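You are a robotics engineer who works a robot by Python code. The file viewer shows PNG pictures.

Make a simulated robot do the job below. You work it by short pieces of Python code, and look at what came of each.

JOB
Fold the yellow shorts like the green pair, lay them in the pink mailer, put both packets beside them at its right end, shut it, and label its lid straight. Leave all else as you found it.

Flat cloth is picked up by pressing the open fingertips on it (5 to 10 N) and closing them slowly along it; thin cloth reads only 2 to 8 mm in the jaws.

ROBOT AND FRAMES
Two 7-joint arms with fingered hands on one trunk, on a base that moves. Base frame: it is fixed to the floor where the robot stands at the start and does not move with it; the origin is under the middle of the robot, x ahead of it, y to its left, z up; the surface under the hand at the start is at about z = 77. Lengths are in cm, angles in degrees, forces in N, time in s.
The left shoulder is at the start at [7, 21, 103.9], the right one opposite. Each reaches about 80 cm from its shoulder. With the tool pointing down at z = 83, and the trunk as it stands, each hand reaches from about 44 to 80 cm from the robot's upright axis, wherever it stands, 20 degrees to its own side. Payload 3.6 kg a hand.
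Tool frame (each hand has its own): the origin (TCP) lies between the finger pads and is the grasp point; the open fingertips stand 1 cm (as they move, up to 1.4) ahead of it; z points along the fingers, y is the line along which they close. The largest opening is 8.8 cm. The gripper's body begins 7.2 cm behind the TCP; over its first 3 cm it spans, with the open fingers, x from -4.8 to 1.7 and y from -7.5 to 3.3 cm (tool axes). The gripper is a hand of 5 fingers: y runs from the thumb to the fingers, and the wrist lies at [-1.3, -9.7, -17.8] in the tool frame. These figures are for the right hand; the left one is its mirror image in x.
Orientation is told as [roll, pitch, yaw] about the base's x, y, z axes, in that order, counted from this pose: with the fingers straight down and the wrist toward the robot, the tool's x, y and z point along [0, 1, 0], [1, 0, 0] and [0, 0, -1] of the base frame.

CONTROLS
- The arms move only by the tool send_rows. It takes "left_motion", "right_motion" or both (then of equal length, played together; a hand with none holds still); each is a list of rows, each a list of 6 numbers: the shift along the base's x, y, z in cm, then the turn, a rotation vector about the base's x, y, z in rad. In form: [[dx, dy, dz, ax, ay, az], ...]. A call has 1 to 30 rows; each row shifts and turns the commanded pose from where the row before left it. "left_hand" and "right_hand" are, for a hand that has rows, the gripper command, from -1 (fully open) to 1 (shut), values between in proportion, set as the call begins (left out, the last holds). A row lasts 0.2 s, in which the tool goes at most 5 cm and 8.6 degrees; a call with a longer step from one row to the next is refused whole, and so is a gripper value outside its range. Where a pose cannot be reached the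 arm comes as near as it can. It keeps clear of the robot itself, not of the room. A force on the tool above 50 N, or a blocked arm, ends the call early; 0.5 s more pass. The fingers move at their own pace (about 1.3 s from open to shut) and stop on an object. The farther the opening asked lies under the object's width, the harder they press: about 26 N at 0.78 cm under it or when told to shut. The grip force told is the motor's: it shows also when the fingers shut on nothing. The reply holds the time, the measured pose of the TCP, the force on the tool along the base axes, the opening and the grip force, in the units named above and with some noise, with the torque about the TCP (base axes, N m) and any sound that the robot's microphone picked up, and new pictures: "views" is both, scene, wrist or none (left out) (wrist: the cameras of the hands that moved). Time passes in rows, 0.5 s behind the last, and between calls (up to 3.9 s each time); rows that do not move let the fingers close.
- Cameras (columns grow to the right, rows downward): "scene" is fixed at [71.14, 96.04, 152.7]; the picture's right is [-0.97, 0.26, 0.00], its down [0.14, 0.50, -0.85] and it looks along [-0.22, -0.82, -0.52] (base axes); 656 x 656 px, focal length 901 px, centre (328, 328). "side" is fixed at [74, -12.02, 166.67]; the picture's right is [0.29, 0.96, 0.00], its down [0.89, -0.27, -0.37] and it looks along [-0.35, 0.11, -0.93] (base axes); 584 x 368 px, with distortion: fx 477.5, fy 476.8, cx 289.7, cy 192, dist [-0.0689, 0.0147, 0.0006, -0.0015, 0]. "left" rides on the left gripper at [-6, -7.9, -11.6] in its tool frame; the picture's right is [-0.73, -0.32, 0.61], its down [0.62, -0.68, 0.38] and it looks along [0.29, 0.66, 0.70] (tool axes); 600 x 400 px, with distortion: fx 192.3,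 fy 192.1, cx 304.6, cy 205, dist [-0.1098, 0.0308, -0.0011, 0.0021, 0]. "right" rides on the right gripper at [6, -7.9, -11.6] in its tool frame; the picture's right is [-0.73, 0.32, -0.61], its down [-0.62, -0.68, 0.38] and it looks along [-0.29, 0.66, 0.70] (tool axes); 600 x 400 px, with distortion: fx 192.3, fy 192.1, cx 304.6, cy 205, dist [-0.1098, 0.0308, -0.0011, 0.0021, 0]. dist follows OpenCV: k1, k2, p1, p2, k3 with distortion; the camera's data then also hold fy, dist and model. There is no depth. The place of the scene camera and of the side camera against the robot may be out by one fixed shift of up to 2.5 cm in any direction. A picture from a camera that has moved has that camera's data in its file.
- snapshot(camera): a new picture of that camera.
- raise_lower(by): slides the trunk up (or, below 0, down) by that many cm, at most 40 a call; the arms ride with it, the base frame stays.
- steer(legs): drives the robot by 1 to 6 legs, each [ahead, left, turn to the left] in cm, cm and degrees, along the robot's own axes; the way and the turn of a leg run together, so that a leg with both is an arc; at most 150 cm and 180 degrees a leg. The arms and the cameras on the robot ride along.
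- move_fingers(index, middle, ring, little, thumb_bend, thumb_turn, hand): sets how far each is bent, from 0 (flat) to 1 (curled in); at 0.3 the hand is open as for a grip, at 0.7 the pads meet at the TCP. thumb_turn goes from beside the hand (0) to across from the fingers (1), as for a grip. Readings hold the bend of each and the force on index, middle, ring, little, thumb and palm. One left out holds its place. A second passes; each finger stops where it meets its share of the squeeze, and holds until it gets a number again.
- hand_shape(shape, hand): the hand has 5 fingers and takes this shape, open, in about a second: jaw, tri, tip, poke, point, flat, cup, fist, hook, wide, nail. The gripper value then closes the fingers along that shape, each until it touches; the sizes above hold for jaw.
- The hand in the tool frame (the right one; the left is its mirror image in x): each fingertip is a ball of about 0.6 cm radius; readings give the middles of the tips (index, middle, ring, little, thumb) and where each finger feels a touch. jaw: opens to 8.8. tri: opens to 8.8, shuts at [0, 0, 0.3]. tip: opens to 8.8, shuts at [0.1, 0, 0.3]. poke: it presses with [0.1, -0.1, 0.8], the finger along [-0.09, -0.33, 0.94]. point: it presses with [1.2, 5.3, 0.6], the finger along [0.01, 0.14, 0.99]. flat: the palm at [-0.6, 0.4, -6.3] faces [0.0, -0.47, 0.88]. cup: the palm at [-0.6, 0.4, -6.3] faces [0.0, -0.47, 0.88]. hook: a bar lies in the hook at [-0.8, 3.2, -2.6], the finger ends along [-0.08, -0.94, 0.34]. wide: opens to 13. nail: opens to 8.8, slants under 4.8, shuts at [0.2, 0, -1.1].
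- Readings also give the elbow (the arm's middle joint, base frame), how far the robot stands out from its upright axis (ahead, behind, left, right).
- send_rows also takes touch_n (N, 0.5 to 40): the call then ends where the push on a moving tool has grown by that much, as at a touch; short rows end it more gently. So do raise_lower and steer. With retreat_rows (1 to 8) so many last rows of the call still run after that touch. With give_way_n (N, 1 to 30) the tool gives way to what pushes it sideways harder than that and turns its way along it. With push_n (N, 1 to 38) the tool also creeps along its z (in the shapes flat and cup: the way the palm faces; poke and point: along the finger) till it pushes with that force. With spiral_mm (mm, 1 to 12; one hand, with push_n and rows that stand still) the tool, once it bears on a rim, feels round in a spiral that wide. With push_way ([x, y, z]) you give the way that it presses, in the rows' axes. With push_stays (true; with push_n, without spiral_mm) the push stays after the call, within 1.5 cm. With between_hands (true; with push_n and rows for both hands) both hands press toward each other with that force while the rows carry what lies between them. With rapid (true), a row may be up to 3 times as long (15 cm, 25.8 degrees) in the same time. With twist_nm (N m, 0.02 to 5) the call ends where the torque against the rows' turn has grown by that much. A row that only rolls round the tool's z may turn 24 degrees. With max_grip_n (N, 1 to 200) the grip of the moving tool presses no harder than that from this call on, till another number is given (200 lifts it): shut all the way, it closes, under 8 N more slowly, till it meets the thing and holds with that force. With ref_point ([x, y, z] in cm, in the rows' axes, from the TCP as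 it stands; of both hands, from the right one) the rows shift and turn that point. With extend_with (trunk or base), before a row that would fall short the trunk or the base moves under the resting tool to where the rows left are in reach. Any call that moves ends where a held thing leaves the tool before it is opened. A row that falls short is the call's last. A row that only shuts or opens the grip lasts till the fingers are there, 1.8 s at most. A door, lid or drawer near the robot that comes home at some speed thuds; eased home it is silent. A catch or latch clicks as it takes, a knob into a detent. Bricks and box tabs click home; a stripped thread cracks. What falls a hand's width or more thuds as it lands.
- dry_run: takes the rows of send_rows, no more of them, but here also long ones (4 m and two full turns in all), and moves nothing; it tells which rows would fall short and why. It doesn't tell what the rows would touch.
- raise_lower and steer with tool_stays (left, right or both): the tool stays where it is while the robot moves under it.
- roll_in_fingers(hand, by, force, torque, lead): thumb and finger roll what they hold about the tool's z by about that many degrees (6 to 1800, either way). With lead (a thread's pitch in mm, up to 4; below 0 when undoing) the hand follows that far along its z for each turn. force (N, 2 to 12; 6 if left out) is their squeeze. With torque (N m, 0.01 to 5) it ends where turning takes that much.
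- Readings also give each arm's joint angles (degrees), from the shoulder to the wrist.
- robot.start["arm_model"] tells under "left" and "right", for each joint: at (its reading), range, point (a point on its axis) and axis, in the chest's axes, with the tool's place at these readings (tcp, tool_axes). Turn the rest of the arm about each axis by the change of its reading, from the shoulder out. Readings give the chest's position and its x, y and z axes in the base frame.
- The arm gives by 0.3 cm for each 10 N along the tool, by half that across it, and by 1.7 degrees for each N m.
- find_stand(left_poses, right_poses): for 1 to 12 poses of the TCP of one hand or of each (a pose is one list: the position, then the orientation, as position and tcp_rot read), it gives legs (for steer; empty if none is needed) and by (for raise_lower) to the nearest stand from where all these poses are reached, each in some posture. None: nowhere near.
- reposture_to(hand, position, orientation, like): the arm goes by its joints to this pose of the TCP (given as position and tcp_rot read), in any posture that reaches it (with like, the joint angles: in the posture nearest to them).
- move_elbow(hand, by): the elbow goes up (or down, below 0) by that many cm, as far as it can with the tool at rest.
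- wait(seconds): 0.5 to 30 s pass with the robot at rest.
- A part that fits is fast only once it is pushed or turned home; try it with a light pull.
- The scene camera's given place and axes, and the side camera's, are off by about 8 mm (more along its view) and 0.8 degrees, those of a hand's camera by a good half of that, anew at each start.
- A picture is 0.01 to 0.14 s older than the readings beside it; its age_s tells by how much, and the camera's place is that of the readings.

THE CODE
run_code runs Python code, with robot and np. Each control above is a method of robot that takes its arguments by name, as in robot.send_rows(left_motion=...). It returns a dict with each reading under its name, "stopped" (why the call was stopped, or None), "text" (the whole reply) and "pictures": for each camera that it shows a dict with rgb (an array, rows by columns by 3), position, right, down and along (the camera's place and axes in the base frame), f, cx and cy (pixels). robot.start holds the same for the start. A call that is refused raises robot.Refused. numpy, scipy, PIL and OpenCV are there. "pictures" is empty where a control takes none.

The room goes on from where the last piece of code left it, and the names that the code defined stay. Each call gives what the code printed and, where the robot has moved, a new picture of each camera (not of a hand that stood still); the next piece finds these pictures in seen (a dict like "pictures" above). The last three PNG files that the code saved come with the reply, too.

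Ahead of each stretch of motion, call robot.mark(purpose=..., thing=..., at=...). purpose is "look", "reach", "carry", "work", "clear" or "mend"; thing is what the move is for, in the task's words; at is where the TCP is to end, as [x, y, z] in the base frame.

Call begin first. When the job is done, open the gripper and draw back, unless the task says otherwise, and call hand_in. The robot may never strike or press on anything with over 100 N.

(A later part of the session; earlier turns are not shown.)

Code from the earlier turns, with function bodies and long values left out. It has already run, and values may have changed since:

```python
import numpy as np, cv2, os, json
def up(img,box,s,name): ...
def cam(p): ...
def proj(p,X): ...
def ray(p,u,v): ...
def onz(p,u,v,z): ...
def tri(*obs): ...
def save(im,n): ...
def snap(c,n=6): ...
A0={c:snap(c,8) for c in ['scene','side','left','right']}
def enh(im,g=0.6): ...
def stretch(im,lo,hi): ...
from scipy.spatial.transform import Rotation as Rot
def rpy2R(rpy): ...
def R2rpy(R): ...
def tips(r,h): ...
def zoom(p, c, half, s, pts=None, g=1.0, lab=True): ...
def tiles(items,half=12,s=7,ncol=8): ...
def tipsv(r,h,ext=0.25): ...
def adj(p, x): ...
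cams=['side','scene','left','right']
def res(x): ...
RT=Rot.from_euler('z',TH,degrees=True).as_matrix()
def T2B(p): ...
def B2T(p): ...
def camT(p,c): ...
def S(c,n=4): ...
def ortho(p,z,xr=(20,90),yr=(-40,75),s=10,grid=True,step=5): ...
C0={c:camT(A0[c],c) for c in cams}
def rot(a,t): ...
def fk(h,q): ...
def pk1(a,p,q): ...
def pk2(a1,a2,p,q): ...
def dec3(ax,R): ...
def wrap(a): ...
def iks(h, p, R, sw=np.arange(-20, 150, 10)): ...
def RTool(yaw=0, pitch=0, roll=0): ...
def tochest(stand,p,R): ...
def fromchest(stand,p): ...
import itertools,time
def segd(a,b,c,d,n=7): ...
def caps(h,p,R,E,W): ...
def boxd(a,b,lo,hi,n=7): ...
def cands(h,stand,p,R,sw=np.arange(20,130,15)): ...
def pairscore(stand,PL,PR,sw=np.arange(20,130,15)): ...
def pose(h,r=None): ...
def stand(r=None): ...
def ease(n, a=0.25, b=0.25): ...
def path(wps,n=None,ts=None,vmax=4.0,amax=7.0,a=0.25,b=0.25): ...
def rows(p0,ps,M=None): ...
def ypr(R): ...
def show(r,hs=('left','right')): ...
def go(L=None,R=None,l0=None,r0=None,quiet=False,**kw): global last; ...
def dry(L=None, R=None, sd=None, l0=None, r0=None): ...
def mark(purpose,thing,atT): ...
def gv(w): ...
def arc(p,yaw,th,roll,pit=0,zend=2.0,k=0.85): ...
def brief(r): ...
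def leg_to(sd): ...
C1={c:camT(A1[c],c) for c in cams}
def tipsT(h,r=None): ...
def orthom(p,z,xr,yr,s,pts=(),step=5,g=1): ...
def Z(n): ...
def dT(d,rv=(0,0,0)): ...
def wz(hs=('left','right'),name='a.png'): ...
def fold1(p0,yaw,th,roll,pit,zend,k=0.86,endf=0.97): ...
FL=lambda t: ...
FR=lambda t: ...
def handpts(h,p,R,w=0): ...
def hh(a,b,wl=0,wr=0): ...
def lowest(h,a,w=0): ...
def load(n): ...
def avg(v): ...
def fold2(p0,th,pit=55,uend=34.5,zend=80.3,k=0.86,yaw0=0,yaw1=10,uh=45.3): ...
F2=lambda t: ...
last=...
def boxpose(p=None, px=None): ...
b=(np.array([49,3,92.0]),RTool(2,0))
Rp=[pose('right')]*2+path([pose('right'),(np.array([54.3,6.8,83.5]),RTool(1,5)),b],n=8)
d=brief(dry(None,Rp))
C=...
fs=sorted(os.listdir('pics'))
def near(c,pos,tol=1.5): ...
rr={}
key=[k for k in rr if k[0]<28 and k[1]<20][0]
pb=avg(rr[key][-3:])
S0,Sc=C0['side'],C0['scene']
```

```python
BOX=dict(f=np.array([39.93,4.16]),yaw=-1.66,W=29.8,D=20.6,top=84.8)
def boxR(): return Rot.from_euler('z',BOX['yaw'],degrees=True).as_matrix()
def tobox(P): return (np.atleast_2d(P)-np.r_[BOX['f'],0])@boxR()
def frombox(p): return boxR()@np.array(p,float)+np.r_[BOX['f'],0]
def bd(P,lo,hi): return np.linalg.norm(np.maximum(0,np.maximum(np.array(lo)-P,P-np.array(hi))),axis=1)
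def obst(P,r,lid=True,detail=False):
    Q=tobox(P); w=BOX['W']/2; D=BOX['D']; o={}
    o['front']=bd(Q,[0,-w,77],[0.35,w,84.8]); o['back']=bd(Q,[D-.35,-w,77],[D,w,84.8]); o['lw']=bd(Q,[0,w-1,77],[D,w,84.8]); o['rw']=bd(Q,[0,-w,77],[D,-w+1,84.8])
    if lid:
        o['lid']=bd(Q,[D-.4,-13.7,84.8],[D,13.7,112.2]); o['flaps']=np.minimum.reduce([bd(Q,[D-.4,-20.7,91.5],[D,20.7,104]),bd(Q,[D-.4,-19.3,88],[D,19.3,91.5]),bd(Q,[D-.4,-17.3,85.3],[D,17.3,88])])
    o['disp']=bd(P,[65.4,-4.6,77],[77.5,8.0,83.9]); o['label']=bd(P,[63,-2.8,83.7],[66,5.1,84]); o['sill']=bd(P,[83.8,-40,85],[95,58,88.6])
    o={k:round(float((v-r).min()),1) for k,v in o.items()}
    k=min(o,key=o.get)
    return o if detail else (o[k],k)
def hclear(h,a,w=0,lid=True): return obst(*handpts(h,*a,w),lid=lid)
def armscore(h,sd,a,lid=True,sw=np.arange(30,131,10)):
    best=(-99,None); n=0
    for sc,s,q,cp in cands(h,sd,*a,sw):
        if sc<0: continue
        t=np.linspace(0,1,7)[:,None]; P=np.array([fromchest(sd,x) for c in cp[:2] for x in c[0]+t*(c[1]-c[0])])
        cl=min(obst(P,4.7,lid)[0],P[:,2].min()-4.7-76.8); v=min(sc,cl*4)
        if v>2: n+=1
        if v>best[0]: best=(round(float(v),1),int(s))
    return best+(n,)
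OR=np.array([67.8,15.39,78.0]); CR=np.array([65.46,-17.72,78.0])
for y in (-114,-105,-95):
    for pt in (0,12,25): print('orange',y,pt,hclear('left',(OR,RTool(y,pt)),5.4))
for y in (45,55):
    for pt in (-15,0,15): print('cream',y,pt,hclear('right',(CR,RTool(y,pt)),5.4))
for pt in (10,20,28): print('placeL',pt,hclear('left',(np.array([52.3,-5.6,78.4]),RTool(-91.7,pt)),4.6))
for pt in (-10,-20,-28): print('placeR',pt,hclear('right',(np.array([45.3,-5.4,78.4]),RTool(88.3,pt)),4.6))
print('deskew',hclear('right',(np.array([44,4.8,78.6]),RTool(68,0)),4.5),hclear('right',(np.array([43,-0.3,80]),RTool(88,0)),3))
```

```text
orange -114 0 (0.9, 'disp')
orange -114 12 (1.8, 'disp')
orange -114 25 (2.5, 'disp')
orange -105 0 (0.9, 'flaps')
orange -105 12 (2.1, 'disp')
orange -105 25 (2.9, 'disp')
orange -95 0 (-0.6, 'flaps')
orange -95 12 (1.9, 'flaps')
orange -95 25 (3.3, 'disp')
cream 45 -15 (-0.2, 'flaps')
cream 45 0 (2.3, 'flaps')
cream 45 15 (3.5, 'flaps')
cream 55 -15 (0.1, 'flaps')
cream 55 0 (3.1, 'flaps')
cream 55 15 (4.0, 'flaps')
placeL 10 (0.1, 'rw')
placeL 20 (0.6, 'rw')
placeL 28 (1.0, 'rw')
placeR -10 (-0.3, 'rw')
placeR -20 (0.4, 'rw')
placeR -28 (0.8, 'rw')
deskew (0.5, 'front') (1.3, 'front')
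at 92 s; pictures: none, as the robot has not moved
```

```python
t0=time.time()
PO={'A1':('right',(np.array([44,4.8,78.6]),RTool(68,0))),'A2':('right',(np.array([43,-0.3,81]),RTool(88,0))),
'B':('left',(OR,RTool(-108,22))),'B2':('left',(OR+[0,12,12],RTool(-100,22))),'C':('left',(np.array([52.3,-5.6,78.4]),RTool(-88,22))),'C2':('left',(np.array([50,0,92]),RTool(-88,22))),
'D':('right',(CR,RTool(48,5))),'E':('right',(np.array([45.3,-5.4,78.4]),RTool(88,-20))),'E2':('right',(np.array([45.3,-8,91]),RTool(85,-15)))}
res_={}
for sd in itertools.product([4,9,13],[-8,0,8,16,24],[-45,-30,-15,0],[104,112,120]):
    sc={}
    for k in ['B','D','A1','E','C']:
        sc[k]=armscore(PO[k][0],sd,PO[k][1],sw=np.arange(30,131,20))
        if k=='B' and sc[k][0]<0: break
    res_[sd]=sc
o=sorted([(min(v[0] for v in sc.values()),sd,sc) for sd,sc in res_.items() if len(sc)==5],key=lambda x:-x[0])
for x in o[:12]: print(x)
print('best B'); 
for sd,sc in sorted(res_.items(),key=lambda kv:-kv[1]['B'][0])[:10]: print(sd,sc)
print(time.time()-t0)
```

```text
(10.4, (9, 8, -30, 104), {'B': (14.6, 110, 2), 'D': (15.4, 130, 6), 'A1': (28.0, 90, 5), 'E': (25.8, 110, 3), 'C': (10.4, 90, 3)})
(10.4, (9, 8, -15, 104), {'B': (10.7, 130, 3), 'D': (20.4, 70, 5), 'A1': (21.2, 90, 4), 'E': (28.5, 110, 3), 'C': (10.4, 90, 4)})
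(10.4, (9, 16, -15, 104), {'B': (17.3, 110, 4), 'D': (20.4, 90, 5), 'A1': (18.1, 110, 4), 'E': (26.9, 110, 3), 'C': (10.4, 90, 4)})
(10.4, (9, 16, -15, 112), {'B': (14.2, 130, 4), 'D': (20.4, 70, 6), 'A1': (24.5, 90, 5), 'E': (26.6, 110, 3), 'C': (10.4, 70, 5)})
(10.4, (9, 24, -15, 104), {'B': (20.3, 110, 5), 'D': (13.1, 70, 5), 'A1': (19.5, 90, 3), 'E': (23.8, 110, 2), 'C': (10.4, 90, 4)})
(10.4, (13, 0, -30, 112), {'B': (10.5, 130, 3), 'D': (20.4, 50, 6), 'A1': (23.2, 70, 5), 'E': (18.9, 110, 4), 'C': (10.4, 70, 4)})
(10.4, (13, 8, -30, 112), {'B': (21.4, 110, 4), 'D': (20.4, 70, 6), 'A1': (28.0, 90, 5), 'E': (29.0, 110, 3), 'C': (10.4, 70, 3)})
(10.4, (13, 8, -15, 104), {'B': (18.3, 110, 4), 'D': (20.4, 70, 5), 'A1': (12.8, 130, 4), 'E': (20.2, 110, 3), 'C': (10.4, 90, 4)})
(10.4, (13, 8, -15, 112), {'B': (18.0, 110, 4), 'D': (20.4, 70, 6), 'A1': (19.4, 110, 5), 'E': (25.4, 110, 3), 'C': (10.4, 70, 5)})
(10.4, (13, 8, -15, 120), {'B': (14.8, 130, 4), 'D': (20.4, 50, 6), 'A1': (28.0, 70, 6), 'E': (24.8, 90, 4), 'C': (10.4, 50, 6)})
(10.4, (13, 16, -30, 112), {'B': (22.0, 90, 4), 'D': (12.6, 130, 6), 'A1': (28.0, 90, 5), 'E': (28.4, 110, 3), 'C': (10.4, 70, 3)})
(10.4, (13, 16, -15, 112), {'B': (22.0, 110, 4), 'D': (20.4, 70, 6), 'A1': (16.4, 70, 5), 'E': (24.2, 110, 3), 'C': (10.4, 70, 5)})
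best B
(4, 24, -45, 104) {'B': (22.0, 110, 3), 'D': (-99, None, 0), 'A1': (26.0, 90, 4), 'E': (14.9, 130, 2), 'C': (10.4, 90, 3)}
(9, 16, -45, 104) {'B': (22.0, 130, 4), 'D': (-99, None, 0), 'A1': (27.5, 90, 4), 'E': (19.7, 110, 3), 'C': (6.4, 90, 2)}
(9, 16, -45, 112) {'B': (22.0, 110, 4), 'D': (-99, None, 0), 'A1': (25.9, 90, 5), 'E': (19.5, 110, 3), 'C': (10.4, 70, 3)}
(9, 16, -45, 120) {'B': (22.0, 130, 4), 'D': (-99, None, 0), 'A1': (25.7, 70, 6), 'E': (19.4, 90, 4), 'C': (10.4, 50, 4)}
(9, 16, -30, 104) {'B': (22.0, 110, 3), 'D': (3.6, 30, 6), 'A1': (28.0, 90, 4), 'E': (23.9, 110, 3), 'C': (9.6, 90, 4)}
(9, 16, -30, 112) {'B': (22.0, 110, 4), 'D': (-99, None, 0), 'A1': (28.0, 90, 5), 'E': (30.0, 110, 3), 'C': (10.4, 70, 5)}
(9, 24, -45, 104) {'B': (22.0, 90, 3), 'D': (-99, None, 0), 'A1': (28.0, 90, 4), 'E': (20.1, 130, 3), 'C': (5.2, 70, 1)}
(9, 24, -45, 112) {'B': (22.0, 90, 5), 'D': (-99, None, 0), 'A1': (28.0, 90, 5), 'E': (22.0, 110, 3), 'C': (10.4, 70, 3)}
(9, 24, -45, 120) {'B': (22.0, 90, 5), 'D': (-99, None, 0), 'A1': (28.0, 90, 5), 'E': (22.6, 110, 4), 'C': (10.4, 50, 4)}
(9, 24, -30, 104) {'B': (22.0, 90, 5), 'D': (-99, None, 0), 'A1': (28.0, 90, 4), 'E': (20.7, 110, 3), 'C': (7.6, 130, 4)}
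7.223332166671753
at 92 s; pictures: none, as the robot has not moved
```

```python
def dry_seq(Ls,Rs,sds):
    s0=stand(); Rz=Rot.from_euler('z',s0[2],degrees=True).as_matrix()
    def conv(ps):
        o=[]
        for (p,Q),sd in zip(ps,sds):
            pc,Rc=tochest(sd,p,Q); o.append((fromchest(s0,pc),Rz@Rc))
        return o
    kw={}
    if Ls is not None: kw['left_motion']=rows(pose('left'),conv(Ls))
    if Rs is not None: kw['right_motion']=rows(pose('right'),conv(Rs))
    return brief(robot.dry_run(**kw))
s0=np.array(stand()); 
for sd in [(11,15,-17,118),(11,15,-17,114),(11,18,-20,114)]:
  sd=np.array(sd,float)
  lp=(np.array([55,49,92.]),RTool(-70,15))
  mid=[s0+(sd-s0)*t for t in np.linspace(0,1,7)[1:]]
  Ls=[lp]*7+[(OR+[-3,19,12],RTool(-95,22)),(OR+[0,6,6],RTool(-106,22)),(OR,RTool(-108,22)),(OR+[0,7,7],RTool(-104,22)),(np.array([64,33,92]),RTool(-95,22)),(np.array([52,26,92]),RTool(-88,22)),(np.array([51,0,90]),RTool(-88,22)),PO['C'][1]]
  print(sd,'L',dry_seq(Ls,None,[s0]+mid+[sd]*8))
  Rs=[pose('right')]*6+[(np.array([46,3,87]),RTool(40,0)),(np.array([44.4,4.8,82]),RTool(68,0)),(np.array([44.4,4.8,79]),RTool(68,0)),(np.array([42.8,-1.4,81]),RTool(90,0)),(np.array([45,-6,92]),RTool(80,0)),(np.array([53,-24,92]),RTool(60,5)),(np.array([64,-24,88]),RTool(50,5)),(CR,RTool(48,5)),(np.array([64,-24,88]),RTool(50,5)),(np.array([50,-20,91]),RTool(65,-5)),PO['E2'][1],PO['E'][1]]
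  print(sd,'R',dry_seq(None,Rs,mid+[sd]*12))
```

```text
[ 11.  15. -17. 118.] L every row is in reach
[ 11.  15. -17. 118.] R right hand would fall short: row 10, 11, 12, 13, 14, 15, 16, 17, 18 (row 10: joint 3, 7 at its end (1 is at the shoulder); short by 3.3 cm and 10.0 degrees; another posture of the arm reaches the last pose; with extend_with the robot looks for a place from which the rows are in reach)
[ 11.  15. -17. 114.] L every row is in reach
[ 11.  15. -17. 114.] R right hand would fall short: row 10, 11, 12, 13, 14, 15, 16, 17, 18 (row 10: joint 3 at its end (1 is at the shoulder); short by 3.9 cm and 13.0 degrees; another posture of the arm reaches the last pose; with extend_with the robot looks for a place from which the rows are in reach)
[ 11.  18. -20. 114.] L every row is in reach
[ 11.  18. -20. 114.] R right hand would fall short: row 10, 11, 12, 13, 14, 15, 16, 17, 18 (row 10: joint 3 at its end (1 is at the shoulder); short by 5.2 cm and 17.0 degrees; another posture of the arm reaches the last pose; with extend_with the robot looks for a place from which the rows are in reach)
at 92 s; pictures: scene, side
```

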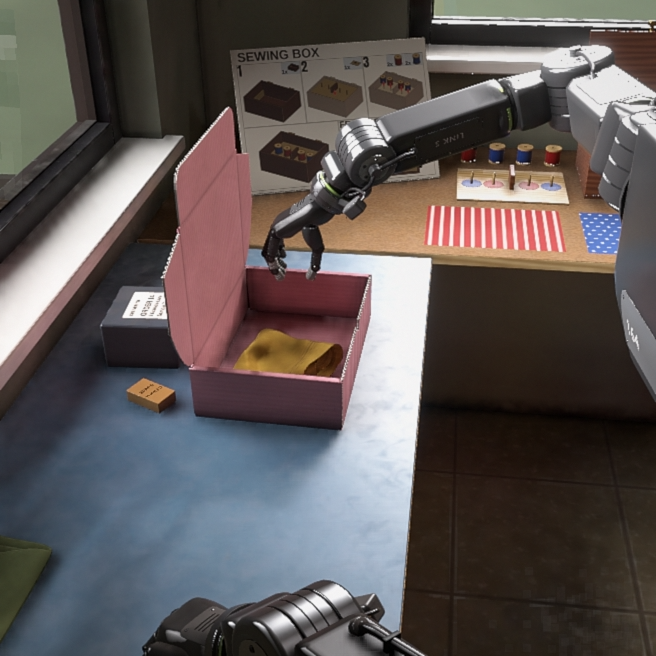

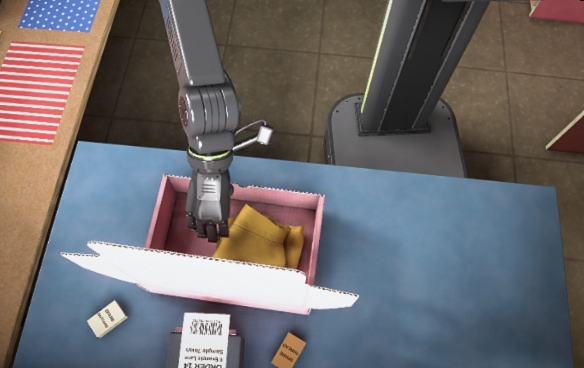

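```python
def lst(h,sd,a,sw=(50,70,90,110)):
    pc,Rc=tochest(sd,*a)
    for s,mg,q,E,W in iks(h,pc,Rc,sw):
        if q[1]<115 and abs(q[2])<150 and q[6-1]<0 and q[0]>-60: print('   ',s,round(mg),q.round().astype(int),fromchest(sd,E).round())
sd=(11,15,-17,116)
print('now',last['right_joint angles']); lst('right',stand(),pose('right'))
for k,a in [('stay',pose('right')),('y40',(np.array([46,3,87]),RTool(40,0))),('A1',PO['A1'][1]),('A2',PO['A2'][1]),('D',PO['D'][1]),('E',PO['E'][1])]:
    print(k); lst('right',sd,a)
```

```text
now [99.9, 96.2, -114.2, 107.3, -112.7, 42.4, -151.2]
    50 5 [ -6  51  24 107  51 -76   6] [ 12.   0. 100.]
    70 18 [-17  66  21 107  59 -63  16] [ 11.  -4. 106.]
    90 25 [-41  80  32 107  65 -49  25] [ 11.  -6. 114.]
    90 -1 [ 139  100 -148  107   65  -49   25] [ 11.  -6. 114.]
    110 37 [ 17  98 -40 107  69 -33  35] [ 13.  -6. 121.]
stay
    50 -22 [  45   22  -62  131   24 -103   57] [ 29. -22.  96.]
    70 -13 [ 63  28 -79 131  34 -94  73] [ 32. -26. 104.]
    90 -2 [ 83  29 -98 131  41 -83  88] [ 34. -27. 112.]
    110 11 [ 102   24 -116  131   46  -70  102] [ 36. -25. 121.]
y40
    50 2 [ 34  33 -55 130  41 -79  16] [ 23. -26.  94.]
    70 14 [ 54  40 -77 130  44 -66  30] [ 26. -30. 102.]
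    90 14 [  77   40 -101  130   44  -53   46] [ 29. -31. 110.]
    110 14 [  98   34 -123  130   39  -41   65] [ 33. -29. 118.]
A1
    50 14 [ 28  32 -59 117  54 -67 -21] [ 21. -25.  93.]
    70 27 [ 47  38 -81 117  58 -53 -10] [ 25. -29.  99.]
    90 27 [  68   37 -105  117   59  -38    2] [ 29. -30. 106.]
    110 21 [  86   30 -126  117   52  -23   22] [ 34. -28. 112.]
A2
    50 1 [ 27  34 -48 115  72 -80 -49] [ 20. -26.  93.]
    70 18 [ 45  43 -71 115  81 -63 -45] [ 23. -31. 100.]
    90 29 [ 68  45 -98 115  91 -46 -43] [ 27. -32. 107.]
    110 24 [  89   39 -123  115  104  -29  -46] [ 31. -31. 114.]
D
    50 19 [ 48  24 -43  55  80 -62 -59] [ 30. -24.  98.]
    70 29 [ 56  30 -64  55  98 -52 -59] [ 30. -27. 102.]
    90 38 [ 66  32 -88  55 118 -43 -63] [ 32. -28. 105.]
    110 21 [  77   30 -111   55  143  -36  -73] [ 33. -28. 109.]
E
    50 -11 [ 32  31 -52 109  58 -92 -47] [ 23. -25.  94.]
    70 4 [ 49  38 -74 109  68 -77 -40] [ 26. -29. 100.]
    90 20 [ 70  39 -99 109  77 -61 -34] [ 29. -31. 107.]
    110 25 [  88   34 -122  109   86  -45  -31] [ 33. -29. 114.]
at 92 s; pictures: none, as the robot has not moved
```

```python
lp=(np.array([55,49,92.]),RTool(-70,15))
Lp=path([pose('left'),lp])
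d=brief(dry(Lp,None)); print(len(Lp),d)
if 'every row' in d:
    mark('reach','orange packet',lp[0])
    r=go(Lp,None,left_hand=gv(5.6))
    mark('reach','yellow shorts',[44.4,4.8,79])
    last=robot.steer(legs=[leg_to((11,15,-17))],tool_stays='both'); show(last); print(last['text'][:200])
```

```text
7 every row is in reach
t 94.3 stopped: None | stand [ -2.7  44.1   9.2 118.2] | sound None
  left p [54.84 49.13 92.11] ypr [-70.2  14.9   0.4] F [-0.2 -0.6  1.2] w 5.68 g 0.0 ff [0.0, 0.0, 0.0, 0.1, 0.1, 0.0] 
     q [71.2, 22.0, -79.9, 72.2, 106.3, -44.7, -45.5] elb [ 27.  79. 109.]
  + left joints allow a turn about the tool's z of [40.0, -20.0]
t 101.6 stopped: None | stand [ 12.   14.9 -16.2 118.5] | sound None
  left p [54.43 49.53 92.24] ypr [-69.4  15.    0.3] F [ 0.1  0.2 -0.1] w 5.68 g 0.0 ff [0.0, 0.1, 0.0, 0.0, 0.0, 0.0] 
     q [56.0, 111.0, -90.2, 104.0, 161.0, -48.7, -105.3] elb [ 26.  63. 123.]
  right p [49.33  3.44 91.92] ypr [ 2.5  0.  -0.1] F [-0.   0.3 -0.5] w 3.03 g 0.0 ff [0.0, 0.1, 0.0, 0.1, 0.0, 0.1] 
     q [89.2, 27.2, -108.3, 131.9, -141.2, 78.1, -83.8] elb [ 37. -27. 117.]
time: 101.6
left_position: [69.41, 24.45, 92.24]
left_tcp_rot: [0.3, -15.0, -92.3]
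left_contact_force: [0.2, 0.1, -0.1]
left_torque: [-0.02, 0.0, 0.02]
left_width: 5.68
left_gripper_force: 0.0
left_sh
at 102 s; pictures: scene, right, left, side
```

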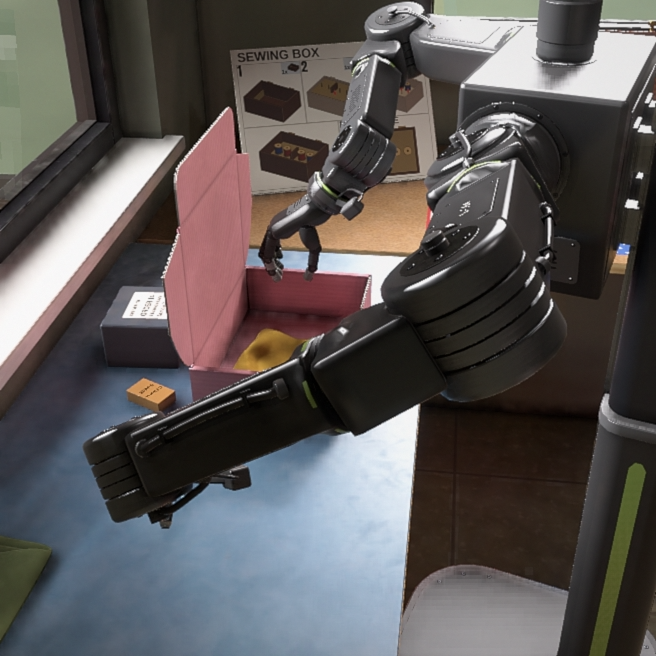

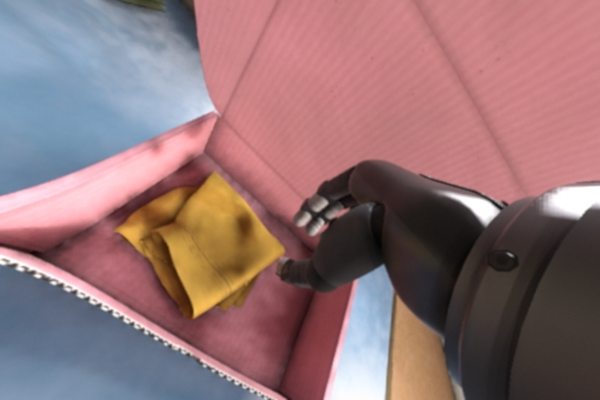

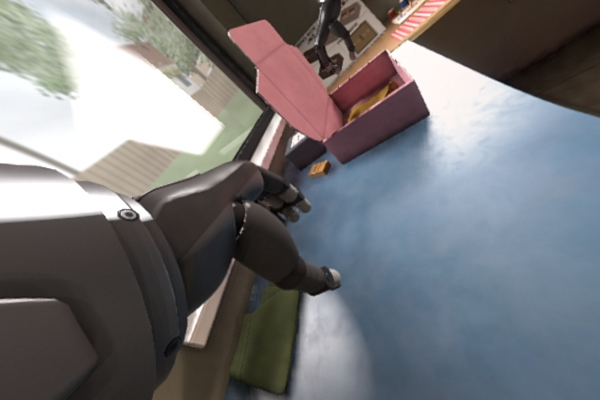

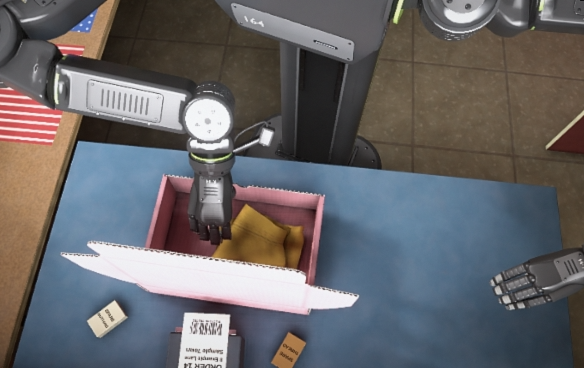

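```python
def qfor(h,a,s,sd=None):
    sd=sd or stand(); pc,Rc=tochest(sd,*a); o=[(mg,q) for _,mg,q,E,W in iks(h,pc,Rc,[s]) if q[1]<115 and q[5]<0 and q[0]>-60 and abs(q[2])<150]
    return max(o,key=lambda x:x[0])[1]
def fkT(h,q,sd=None):
    sd=sd or stand(); p,R,P=fk(h,q); return (fromchest(sd,p),Rot.from_euler('z',sd[2],degrees=True).as_matrix()@R),np.array([fromchest(sd,x) for x in P])
q0=np.array(last['right_joint angles'])
for tgt in [(np.array([44.5,3.5,90]),RTool(64,0)),(np.array([44,4,92]),RTool(64,10))]:
    q1=qfor('right',tgt,85); print(q1.round())
    for t in np.linspace(0,1,9):
        a,P=fkT('right',q0+(q1-q0)*t); print('  ',a[0].round(1),hclear('right',a,3),lowest('right',a,3),P[3].round(0))
```

```text
[ 71.  44. -93. 130.  64. -50.   8.]
   [49.3  3.5 92.2] (6.0, 'lid') 91.2 [ 37. -26. 117.]
   [41.2  8.7 91. ] (3.9, 'front') 88.3 [ 36. -27. 116.]
   [36.1 14.2 95.4] (7.0, 'front') 91.3 [ 35. -28. 115.]
   [ 36.6  17.9 102.1] (11.6, 'lid') 96.9 [ 34. -29. 114.]
   [ 42.   18.6 106.8] (9.7, 'lid') 101.2 [ 33. -30. 113.]
   [ 48.9  16.1 106.7] (9.3, 'lid') 99.9 [ 32. -30. 113.]
   [ 52.9  11.6 101.8] (5.6, 'lid') 97.3 [ 31. -31. 112.]
   [51.4  7.  94.9] (5.2, 'lid') 93.6 [ 30. -32. 111.]
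   [44.5  3.5 90. ] (5.2, 'front') 89.0 [ 29. -32. 111.]
[ 68.  50. -91. 133.  64. -40.   6.]
   [49.3  3.5 92.2] (6.0, 'lid') 91.2 [ 37. -26. 117.]
   [41.   8.1 90.9] (3.8, 'front') 88.2 [ 36. -27. 116.]
   [35.6 13.1 95. ] (7.0, 'front') 91.1 [ 35. -29. 115.]
   [ 35.5  16.7 101.6] (12.2, 'front') 96.6 [ 33. -30. 114.]
   [ 40.1  17.5 106.6] (10.8, 'lid') 101.1 [ 32. -31. 113.]
   [ 46.4  15.3 107.2] (11.7, 'lid') 100.0 [ 31. -31. 112.]
   [ 50.6  11.2 103.2] (7.8, 'lid') 97.6 [ 29. -32. 112.]
   [49.9  7.1 97. ] (7.0, 'lid') 95.4 [ 28. -33. 111.]
   [44.  4. 92.] (6.4, 'front') 90.6 [ 26. -34. 110.]
at 102 s; pictures: none, as the robot has not moved
```

```python
def repost(h,a,q):
    global last
    last=robot.reposture_to(hand=h,position=[float(x) for x in T2B(a[0])],orientation=[float(x) for x in R2rpy(RT@a[1])],like=[float(x) for x in q]); show(last,[h])
tgt=(np.array([44.3,4,90.5]),RTool(66,2))
mark('reach','yellow shorts',tgt[0])
repost('right',tgt,qfor('right',tgt,85))
C={c:S(c,6) for c in cams}
save(np.hstack([enh(ortho(C['side'],78.5,(34,62),(-14,22),22),.8),enh(ortho(C['right'],78.5,(34,62),(-14,22),22),.8)]),'a.png')
```

```text
t 105.6 stopped: None | stand [ 12.   14.9 -16.2 118.5] | sound None
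  right p [44.23  4.15 90.5 ] ypr [66.1  2.   0. ] F [-0.4 -0.1 -0.1] w 3.02 g 0.0 ff [0.0, 0.1, 0.1, 0.0, 0.1, 0.0] 
     q [69.7, 44.5, -91.0, 130.4, 65.4, -48.8, 5.6] elb [ 29. -33. 110.]
at 106 s; pictures: scene, right, side, a.png
```

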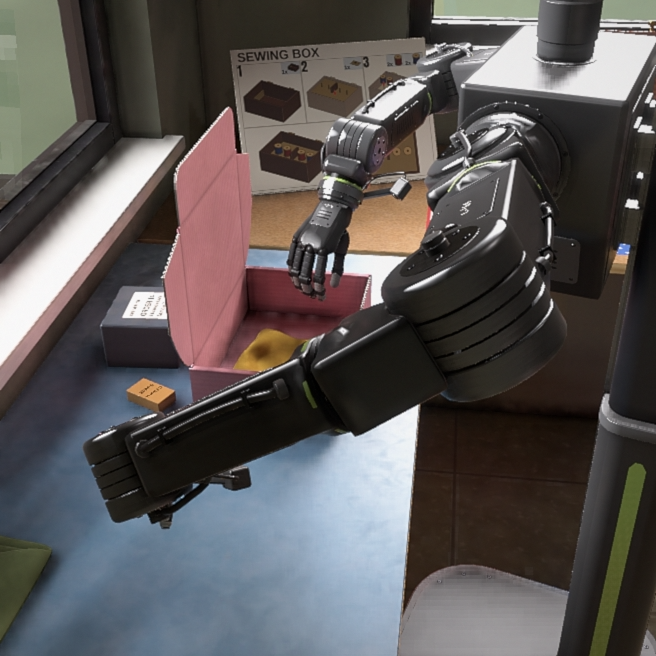

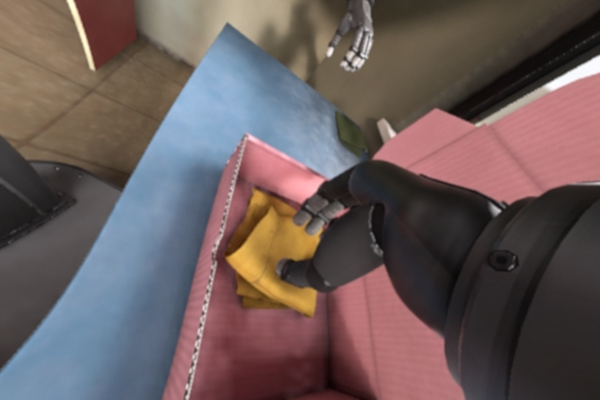

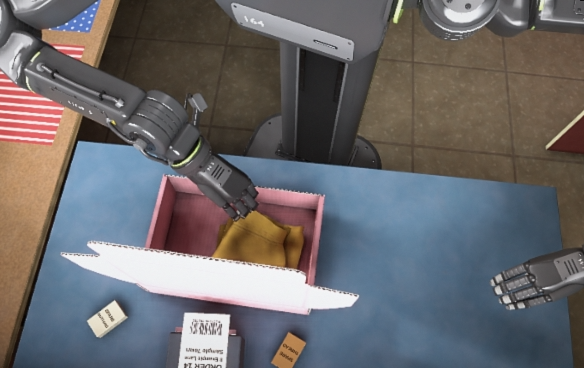

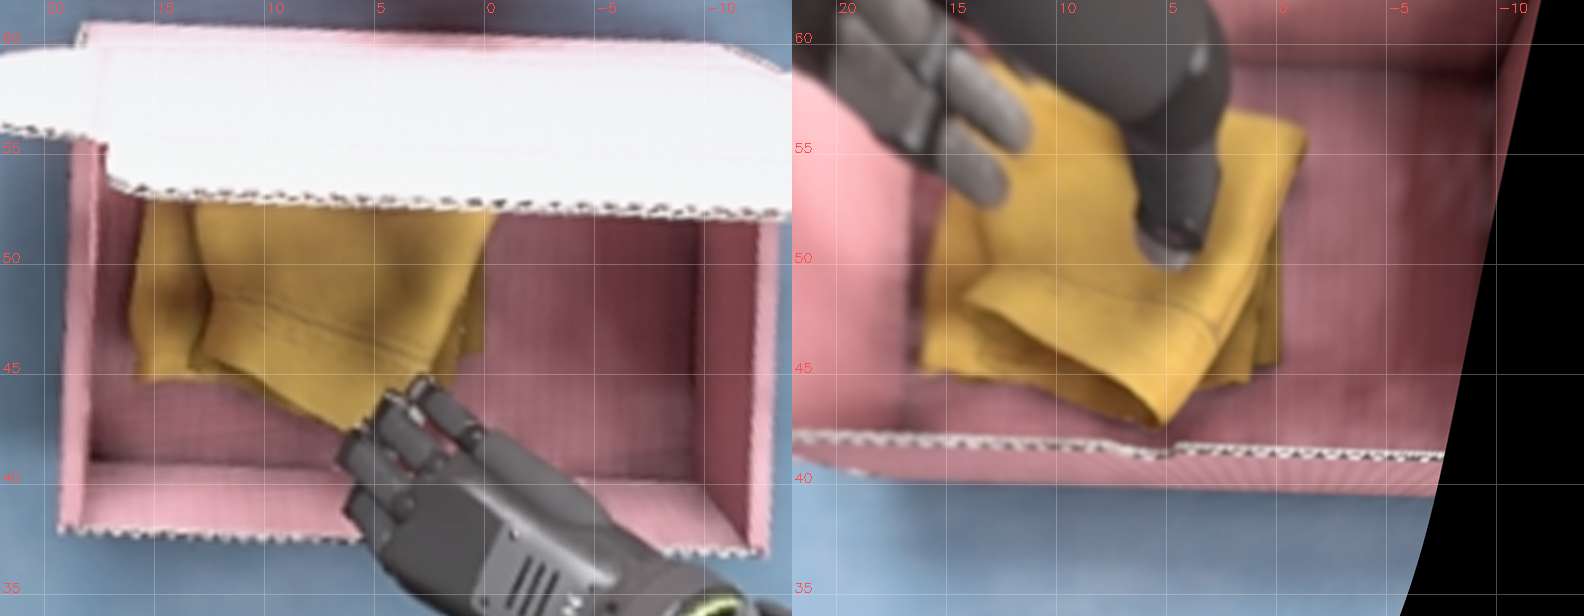

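```python
a=(np.array([44.6,4.7,79.3]),RTool(68,0))
Rp=path([pose('right'),a],n=7)
print([hclear('right',b,4.2) for b in Rp][-3:],brief(dry(None,Rp)))
mark('reach','yellow shorts',a[0])
r=go(None,Rp,right_hand=gv(4.2))
p=S('right',4); save(zoom(p,(270,250),(110,100),5,g=.8),'a.png')
```

```text
[(1.8, 'front'), (1.7, 'front'), (1.3, 'front')] every row is in reach
t 107.7 stopped: None | stand [ 12.   14.9 -16.2 118.5] | sound None
  right p [44.58  4.62 79.3 ] ypr [67.9  0.2 -0.1] F [-0.1  0.2  1.6] w 4.04 g 0.0 ff [0.1, 0.0, 0.0, 0.1, 0.0, 0.0] 
     q [58.5, 38.8, -97.2, 116.6, 56.1, -41.0, -1.4] elb [ 29. -30. 105.]
  + right joints allow a turn about the tool's z of [60.0, -190.0]
at 108 s; pictures: scene, right, side, a.png
```

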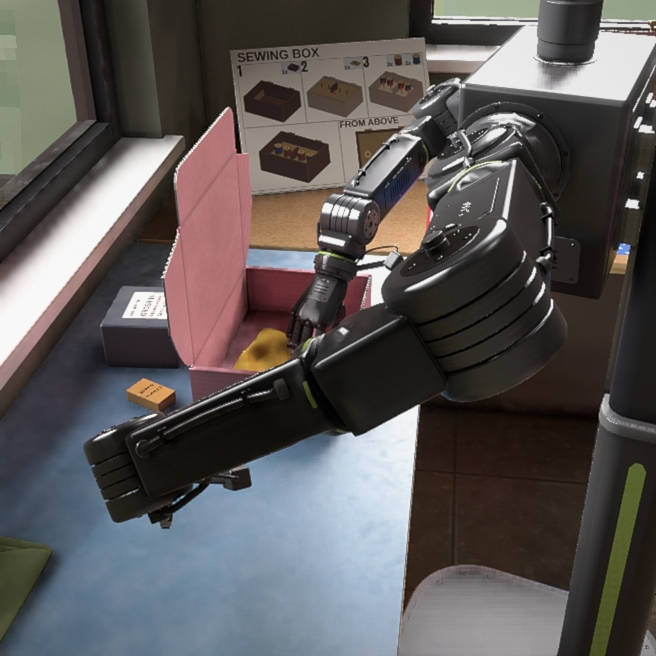

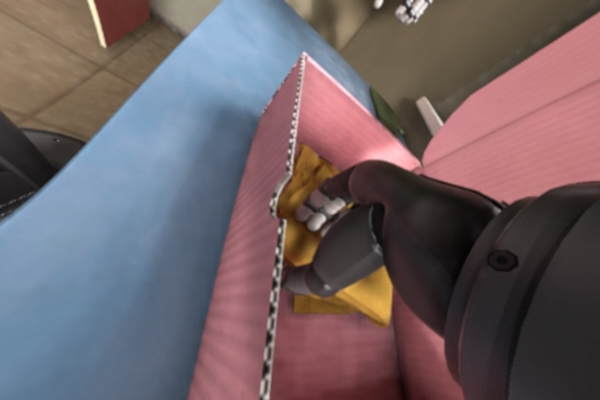

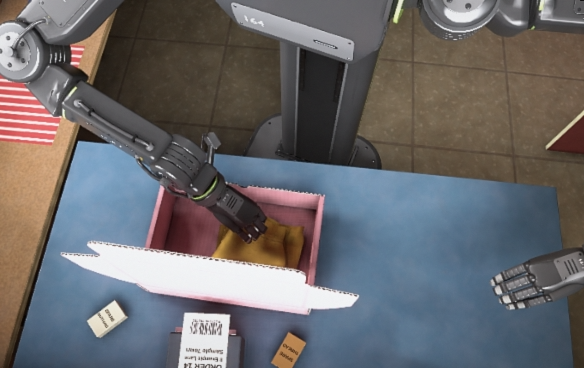

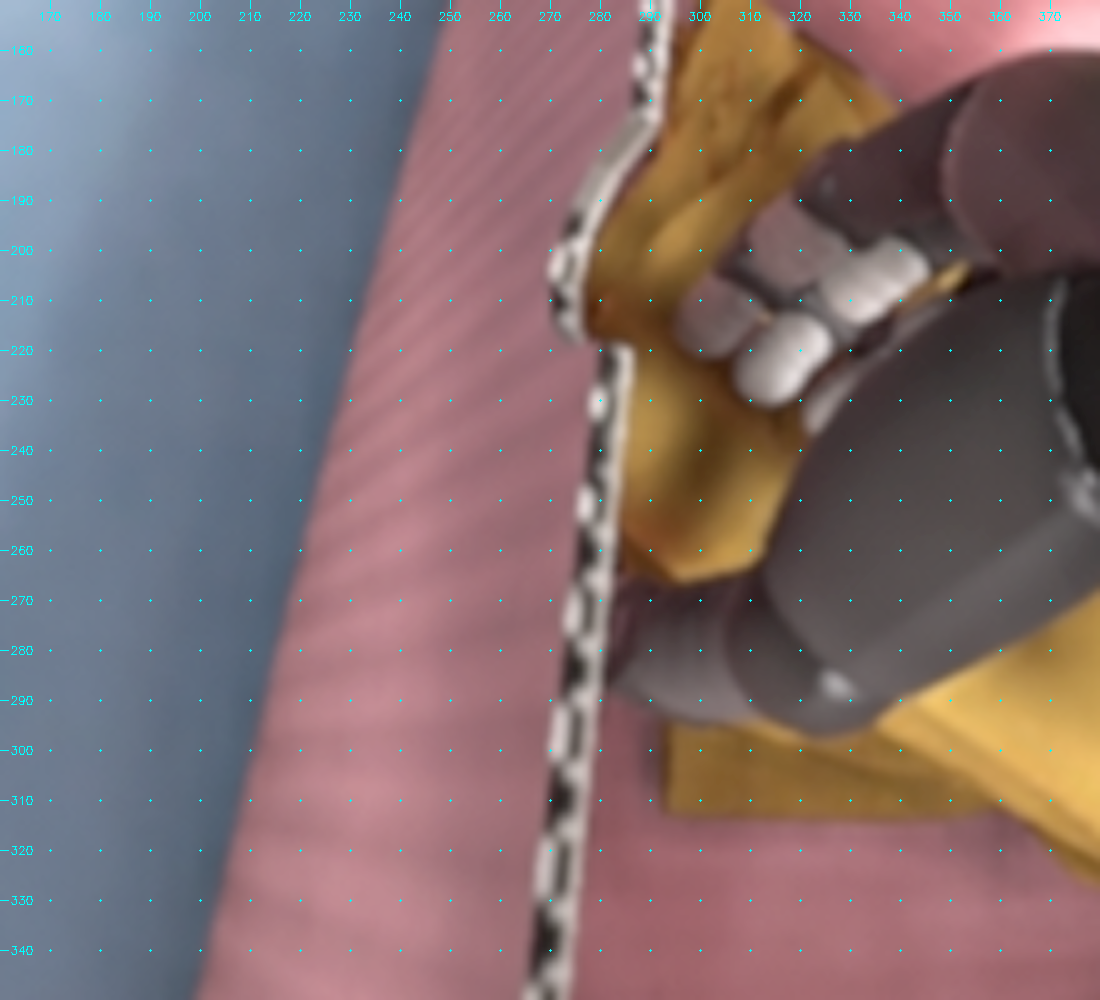

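```python
mark('mend','yellow shorts',[44.4,4.1,79.3])
last=robot.send_rows(right_motion=[dT([-0.05,-0.14,0])]*4+Z(2),right_hand=1,max_grip_n=7); show(last,['right'])
p0=pose('right')[0].copy(); piv=np.array([56,-1.5,0])
def swing(f,zl=2.6,ang=23):
    q=piv+Rot.from_euler('z',ang*f,degrees=True).as_matrix()@(p0-piv); q[2]=p0[2]+zl; return (q,RTool(68+ang*f,0))
W=[pose('right'),(p0+[0.1,-0.4,2.0],RTool(69,0)),swing(0.5,3.0),swing(1,2.2)]
Rp=path(W,vmax=1.2,amax=4)
print(len(Rp),[hclear('right',b,0)[0] for b in Rp],brief(dry(None,Rp)),W[-1][0])
mark('mend','yellow shorts',W[-1][0])
r=go(None,Rp,max_grip_n=12)
C={c:S(c,4) for c in cams}
save(np.hstack([enh(ortho(C['side'],78.5,(34,62),(-14,22),22),.8),enh(ortho(C['right'],78.5,(34,62),(-14,22),22),.8)]),'a.png')
save(zoom(C['scene'],(280,345),(100,60),6,g=.85),'b.png')
```

```text
t 109.5 stopped: None | stand [ 12.   14.9 -16.2 118.5] | sound None
  right p [44.5   4.23 79.49] ypr [67.9  0.1 -0.1] F [0.1 0.8 2.1] w 0.0 g 0.0 ff [0.0, 0.0, 0.0, 0.0, 0.1, 0.1] 
     q [58.6, 39.8, -97.4, 117.0, 56.6, -40.6, -2.1] elb [ 28. -30. 105.]
  + left_mean force [-0.14, -0.05, 0.05]
  + right_mean force [0.47, 0.85, 1.58]
  + right joints allow a turn about the tool's z of [60.0, -200.0]
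10 [1.7, 2.1, 2.2, 2.3, 2.2, 2.0, 1.8, 1.6, 1.4, 1.4] every row is in reach [43.17660808 -0.71843031 81.69      ]
t 113.1 stopped: None | stand [ 12.   14.9 -16.2 118.5] | sound None
  right p [43.28 -0.98 81.46] ypr [90.9 -0.1  0.1] F [-0.4  0.6  0.2] w 0.0 g 11.7 ff [0.1, 0.1, 0.1, 0.0, 0.0, 0.0] 
     q [67.5, 45.7, -100.6, 114.3, 91.7, -44.4, -48.2] elb [ 28. -33. 109.]
  + right joints allow a turn about the tool's z of [90.0, -180.0]
at 113 s; pictures: scene, right, side, a.png, b.png
```

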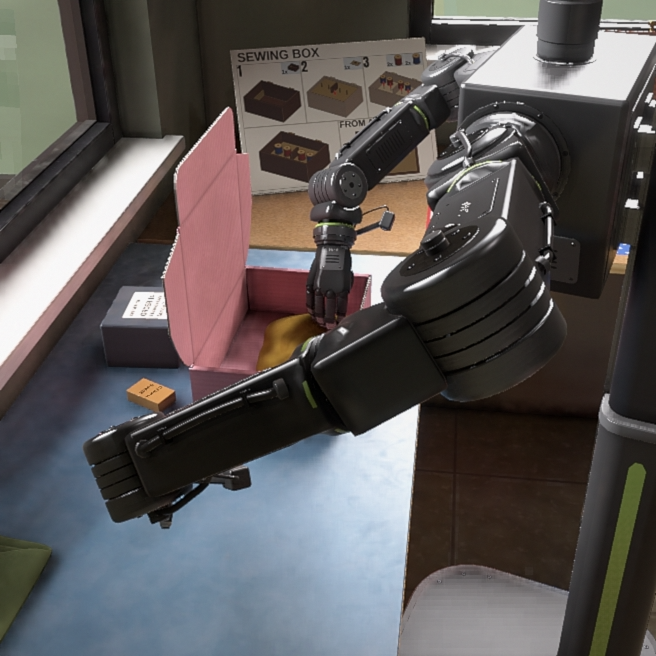

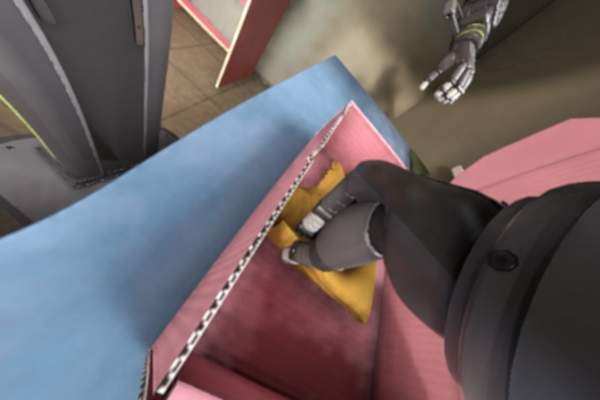

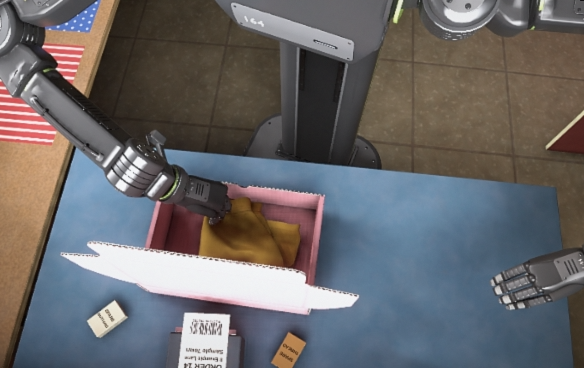

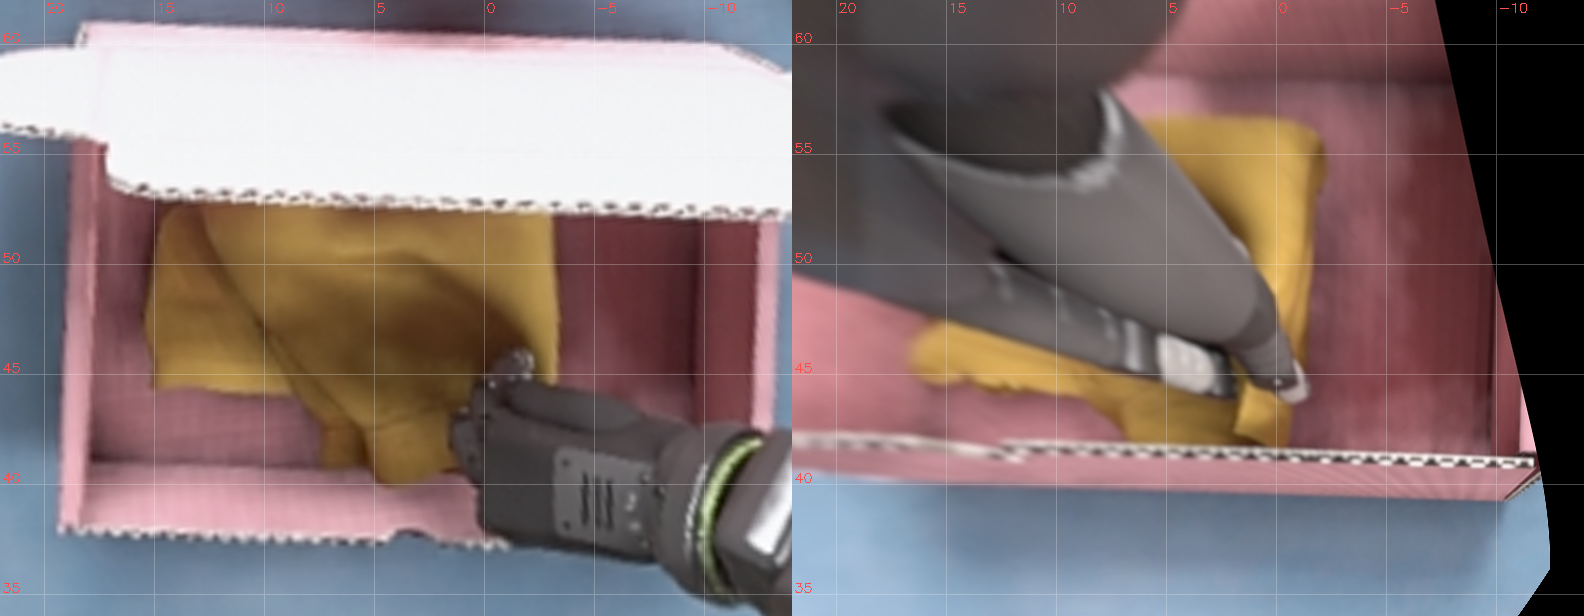

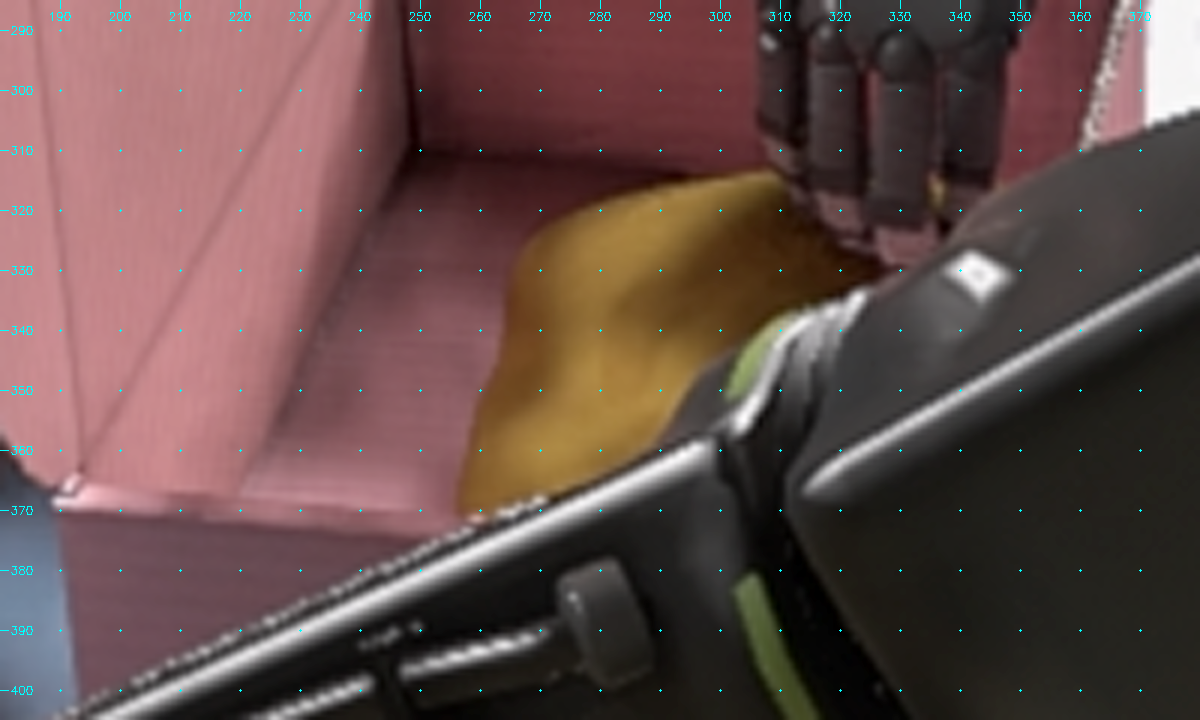

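```python
def armcl(h,q):
    a,P=fkT(h,q); t=np.linspace(0,1,8)[:,None]; Q=np.r_[P[1]+t*(P[3]-P[1]),P[3]+t*(P[5]-P[3])]; return obst(Q,4.7)
ORg=(np.array([67.8,15.39,78.0]),RTool(-113,4)); CRg=(np.array([65.46,-17.72,78.0]),RTool(46,3))
print(hclear('left',ORg,5.2),armscore('left',stand(),ORg),hclear('right',CRg,5.2),armscore('right',stand(),CRg))
for s in (60,80,100,120):
    try: q=qfor('left',ORg,s); print(s,q.round(),armcl('left',q))
    except Exception as e: print(s,'none')
Lw=[pose('left'),(np.array([63.5,36,89.]),RTool(-92,12)),(np.array([67.8,22,84.]),RTool(-110,6)),(ORg[0]+[0,0.4,3.2],ORg[1])]
Lp=path(Lw); print(len(Lp),[hclear('left',a,5.2)[0] for a in Lp],brief(dry(Lp+[ORg],None)))
Rw=[(np.array([43.4,-0.8,79.9]),RTool(90,0)),(np.array([44,-1.2,85]),RTool(88,0)),(np.array([46,-10,89.5]),RTool(78,2)),(np.array([53,-24,89]),RTool(62,5)),(np.array([63,-24,85]),RTool(50,5)),(CRg[0]+[-0.3,-0.5,3.2],CRg[1])]
Rp=path(Rw); print(len(Rp),[hclear('right',a,5.2)[0] for a in Rp],brief(dry(None,Rp+[CRg])))
```

```text
(1.3, 'disp') (12.8, 110, 8) (2.7, 'flaps') (17.6, 50, 11)
60 [ 47.  30. -52.  59.  94. -76. -86.] (2.4, 'flaps')
80 [ 57.  34. -74.  59. 112. -66. -88.] (3.0, 'flaps')
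100 [ 68.  35. -99.  59. 132. -57. -94.] (3.3, 'flaps')
120 [  79.   31. -122.   59.  155.  -51. -104.] (3.0, 'flaps')
12 [20.7, 18.6, 15.3, 11.8, 8.4, 5.4, 3.2, 3.6, 3.9, 3.9, 2.9, 1.9] every row is in reach
18 [1.6, 1.9, 2.3, 3.1, 2.8, 3.7, 3.8, 4.3, 4.2, 4.2, 4.1, 2.5, 3.2, 5.2, 5.2, 4.0, 2.8, 2.4] every row is in reach
at 113 s; pictures: scene, side
```

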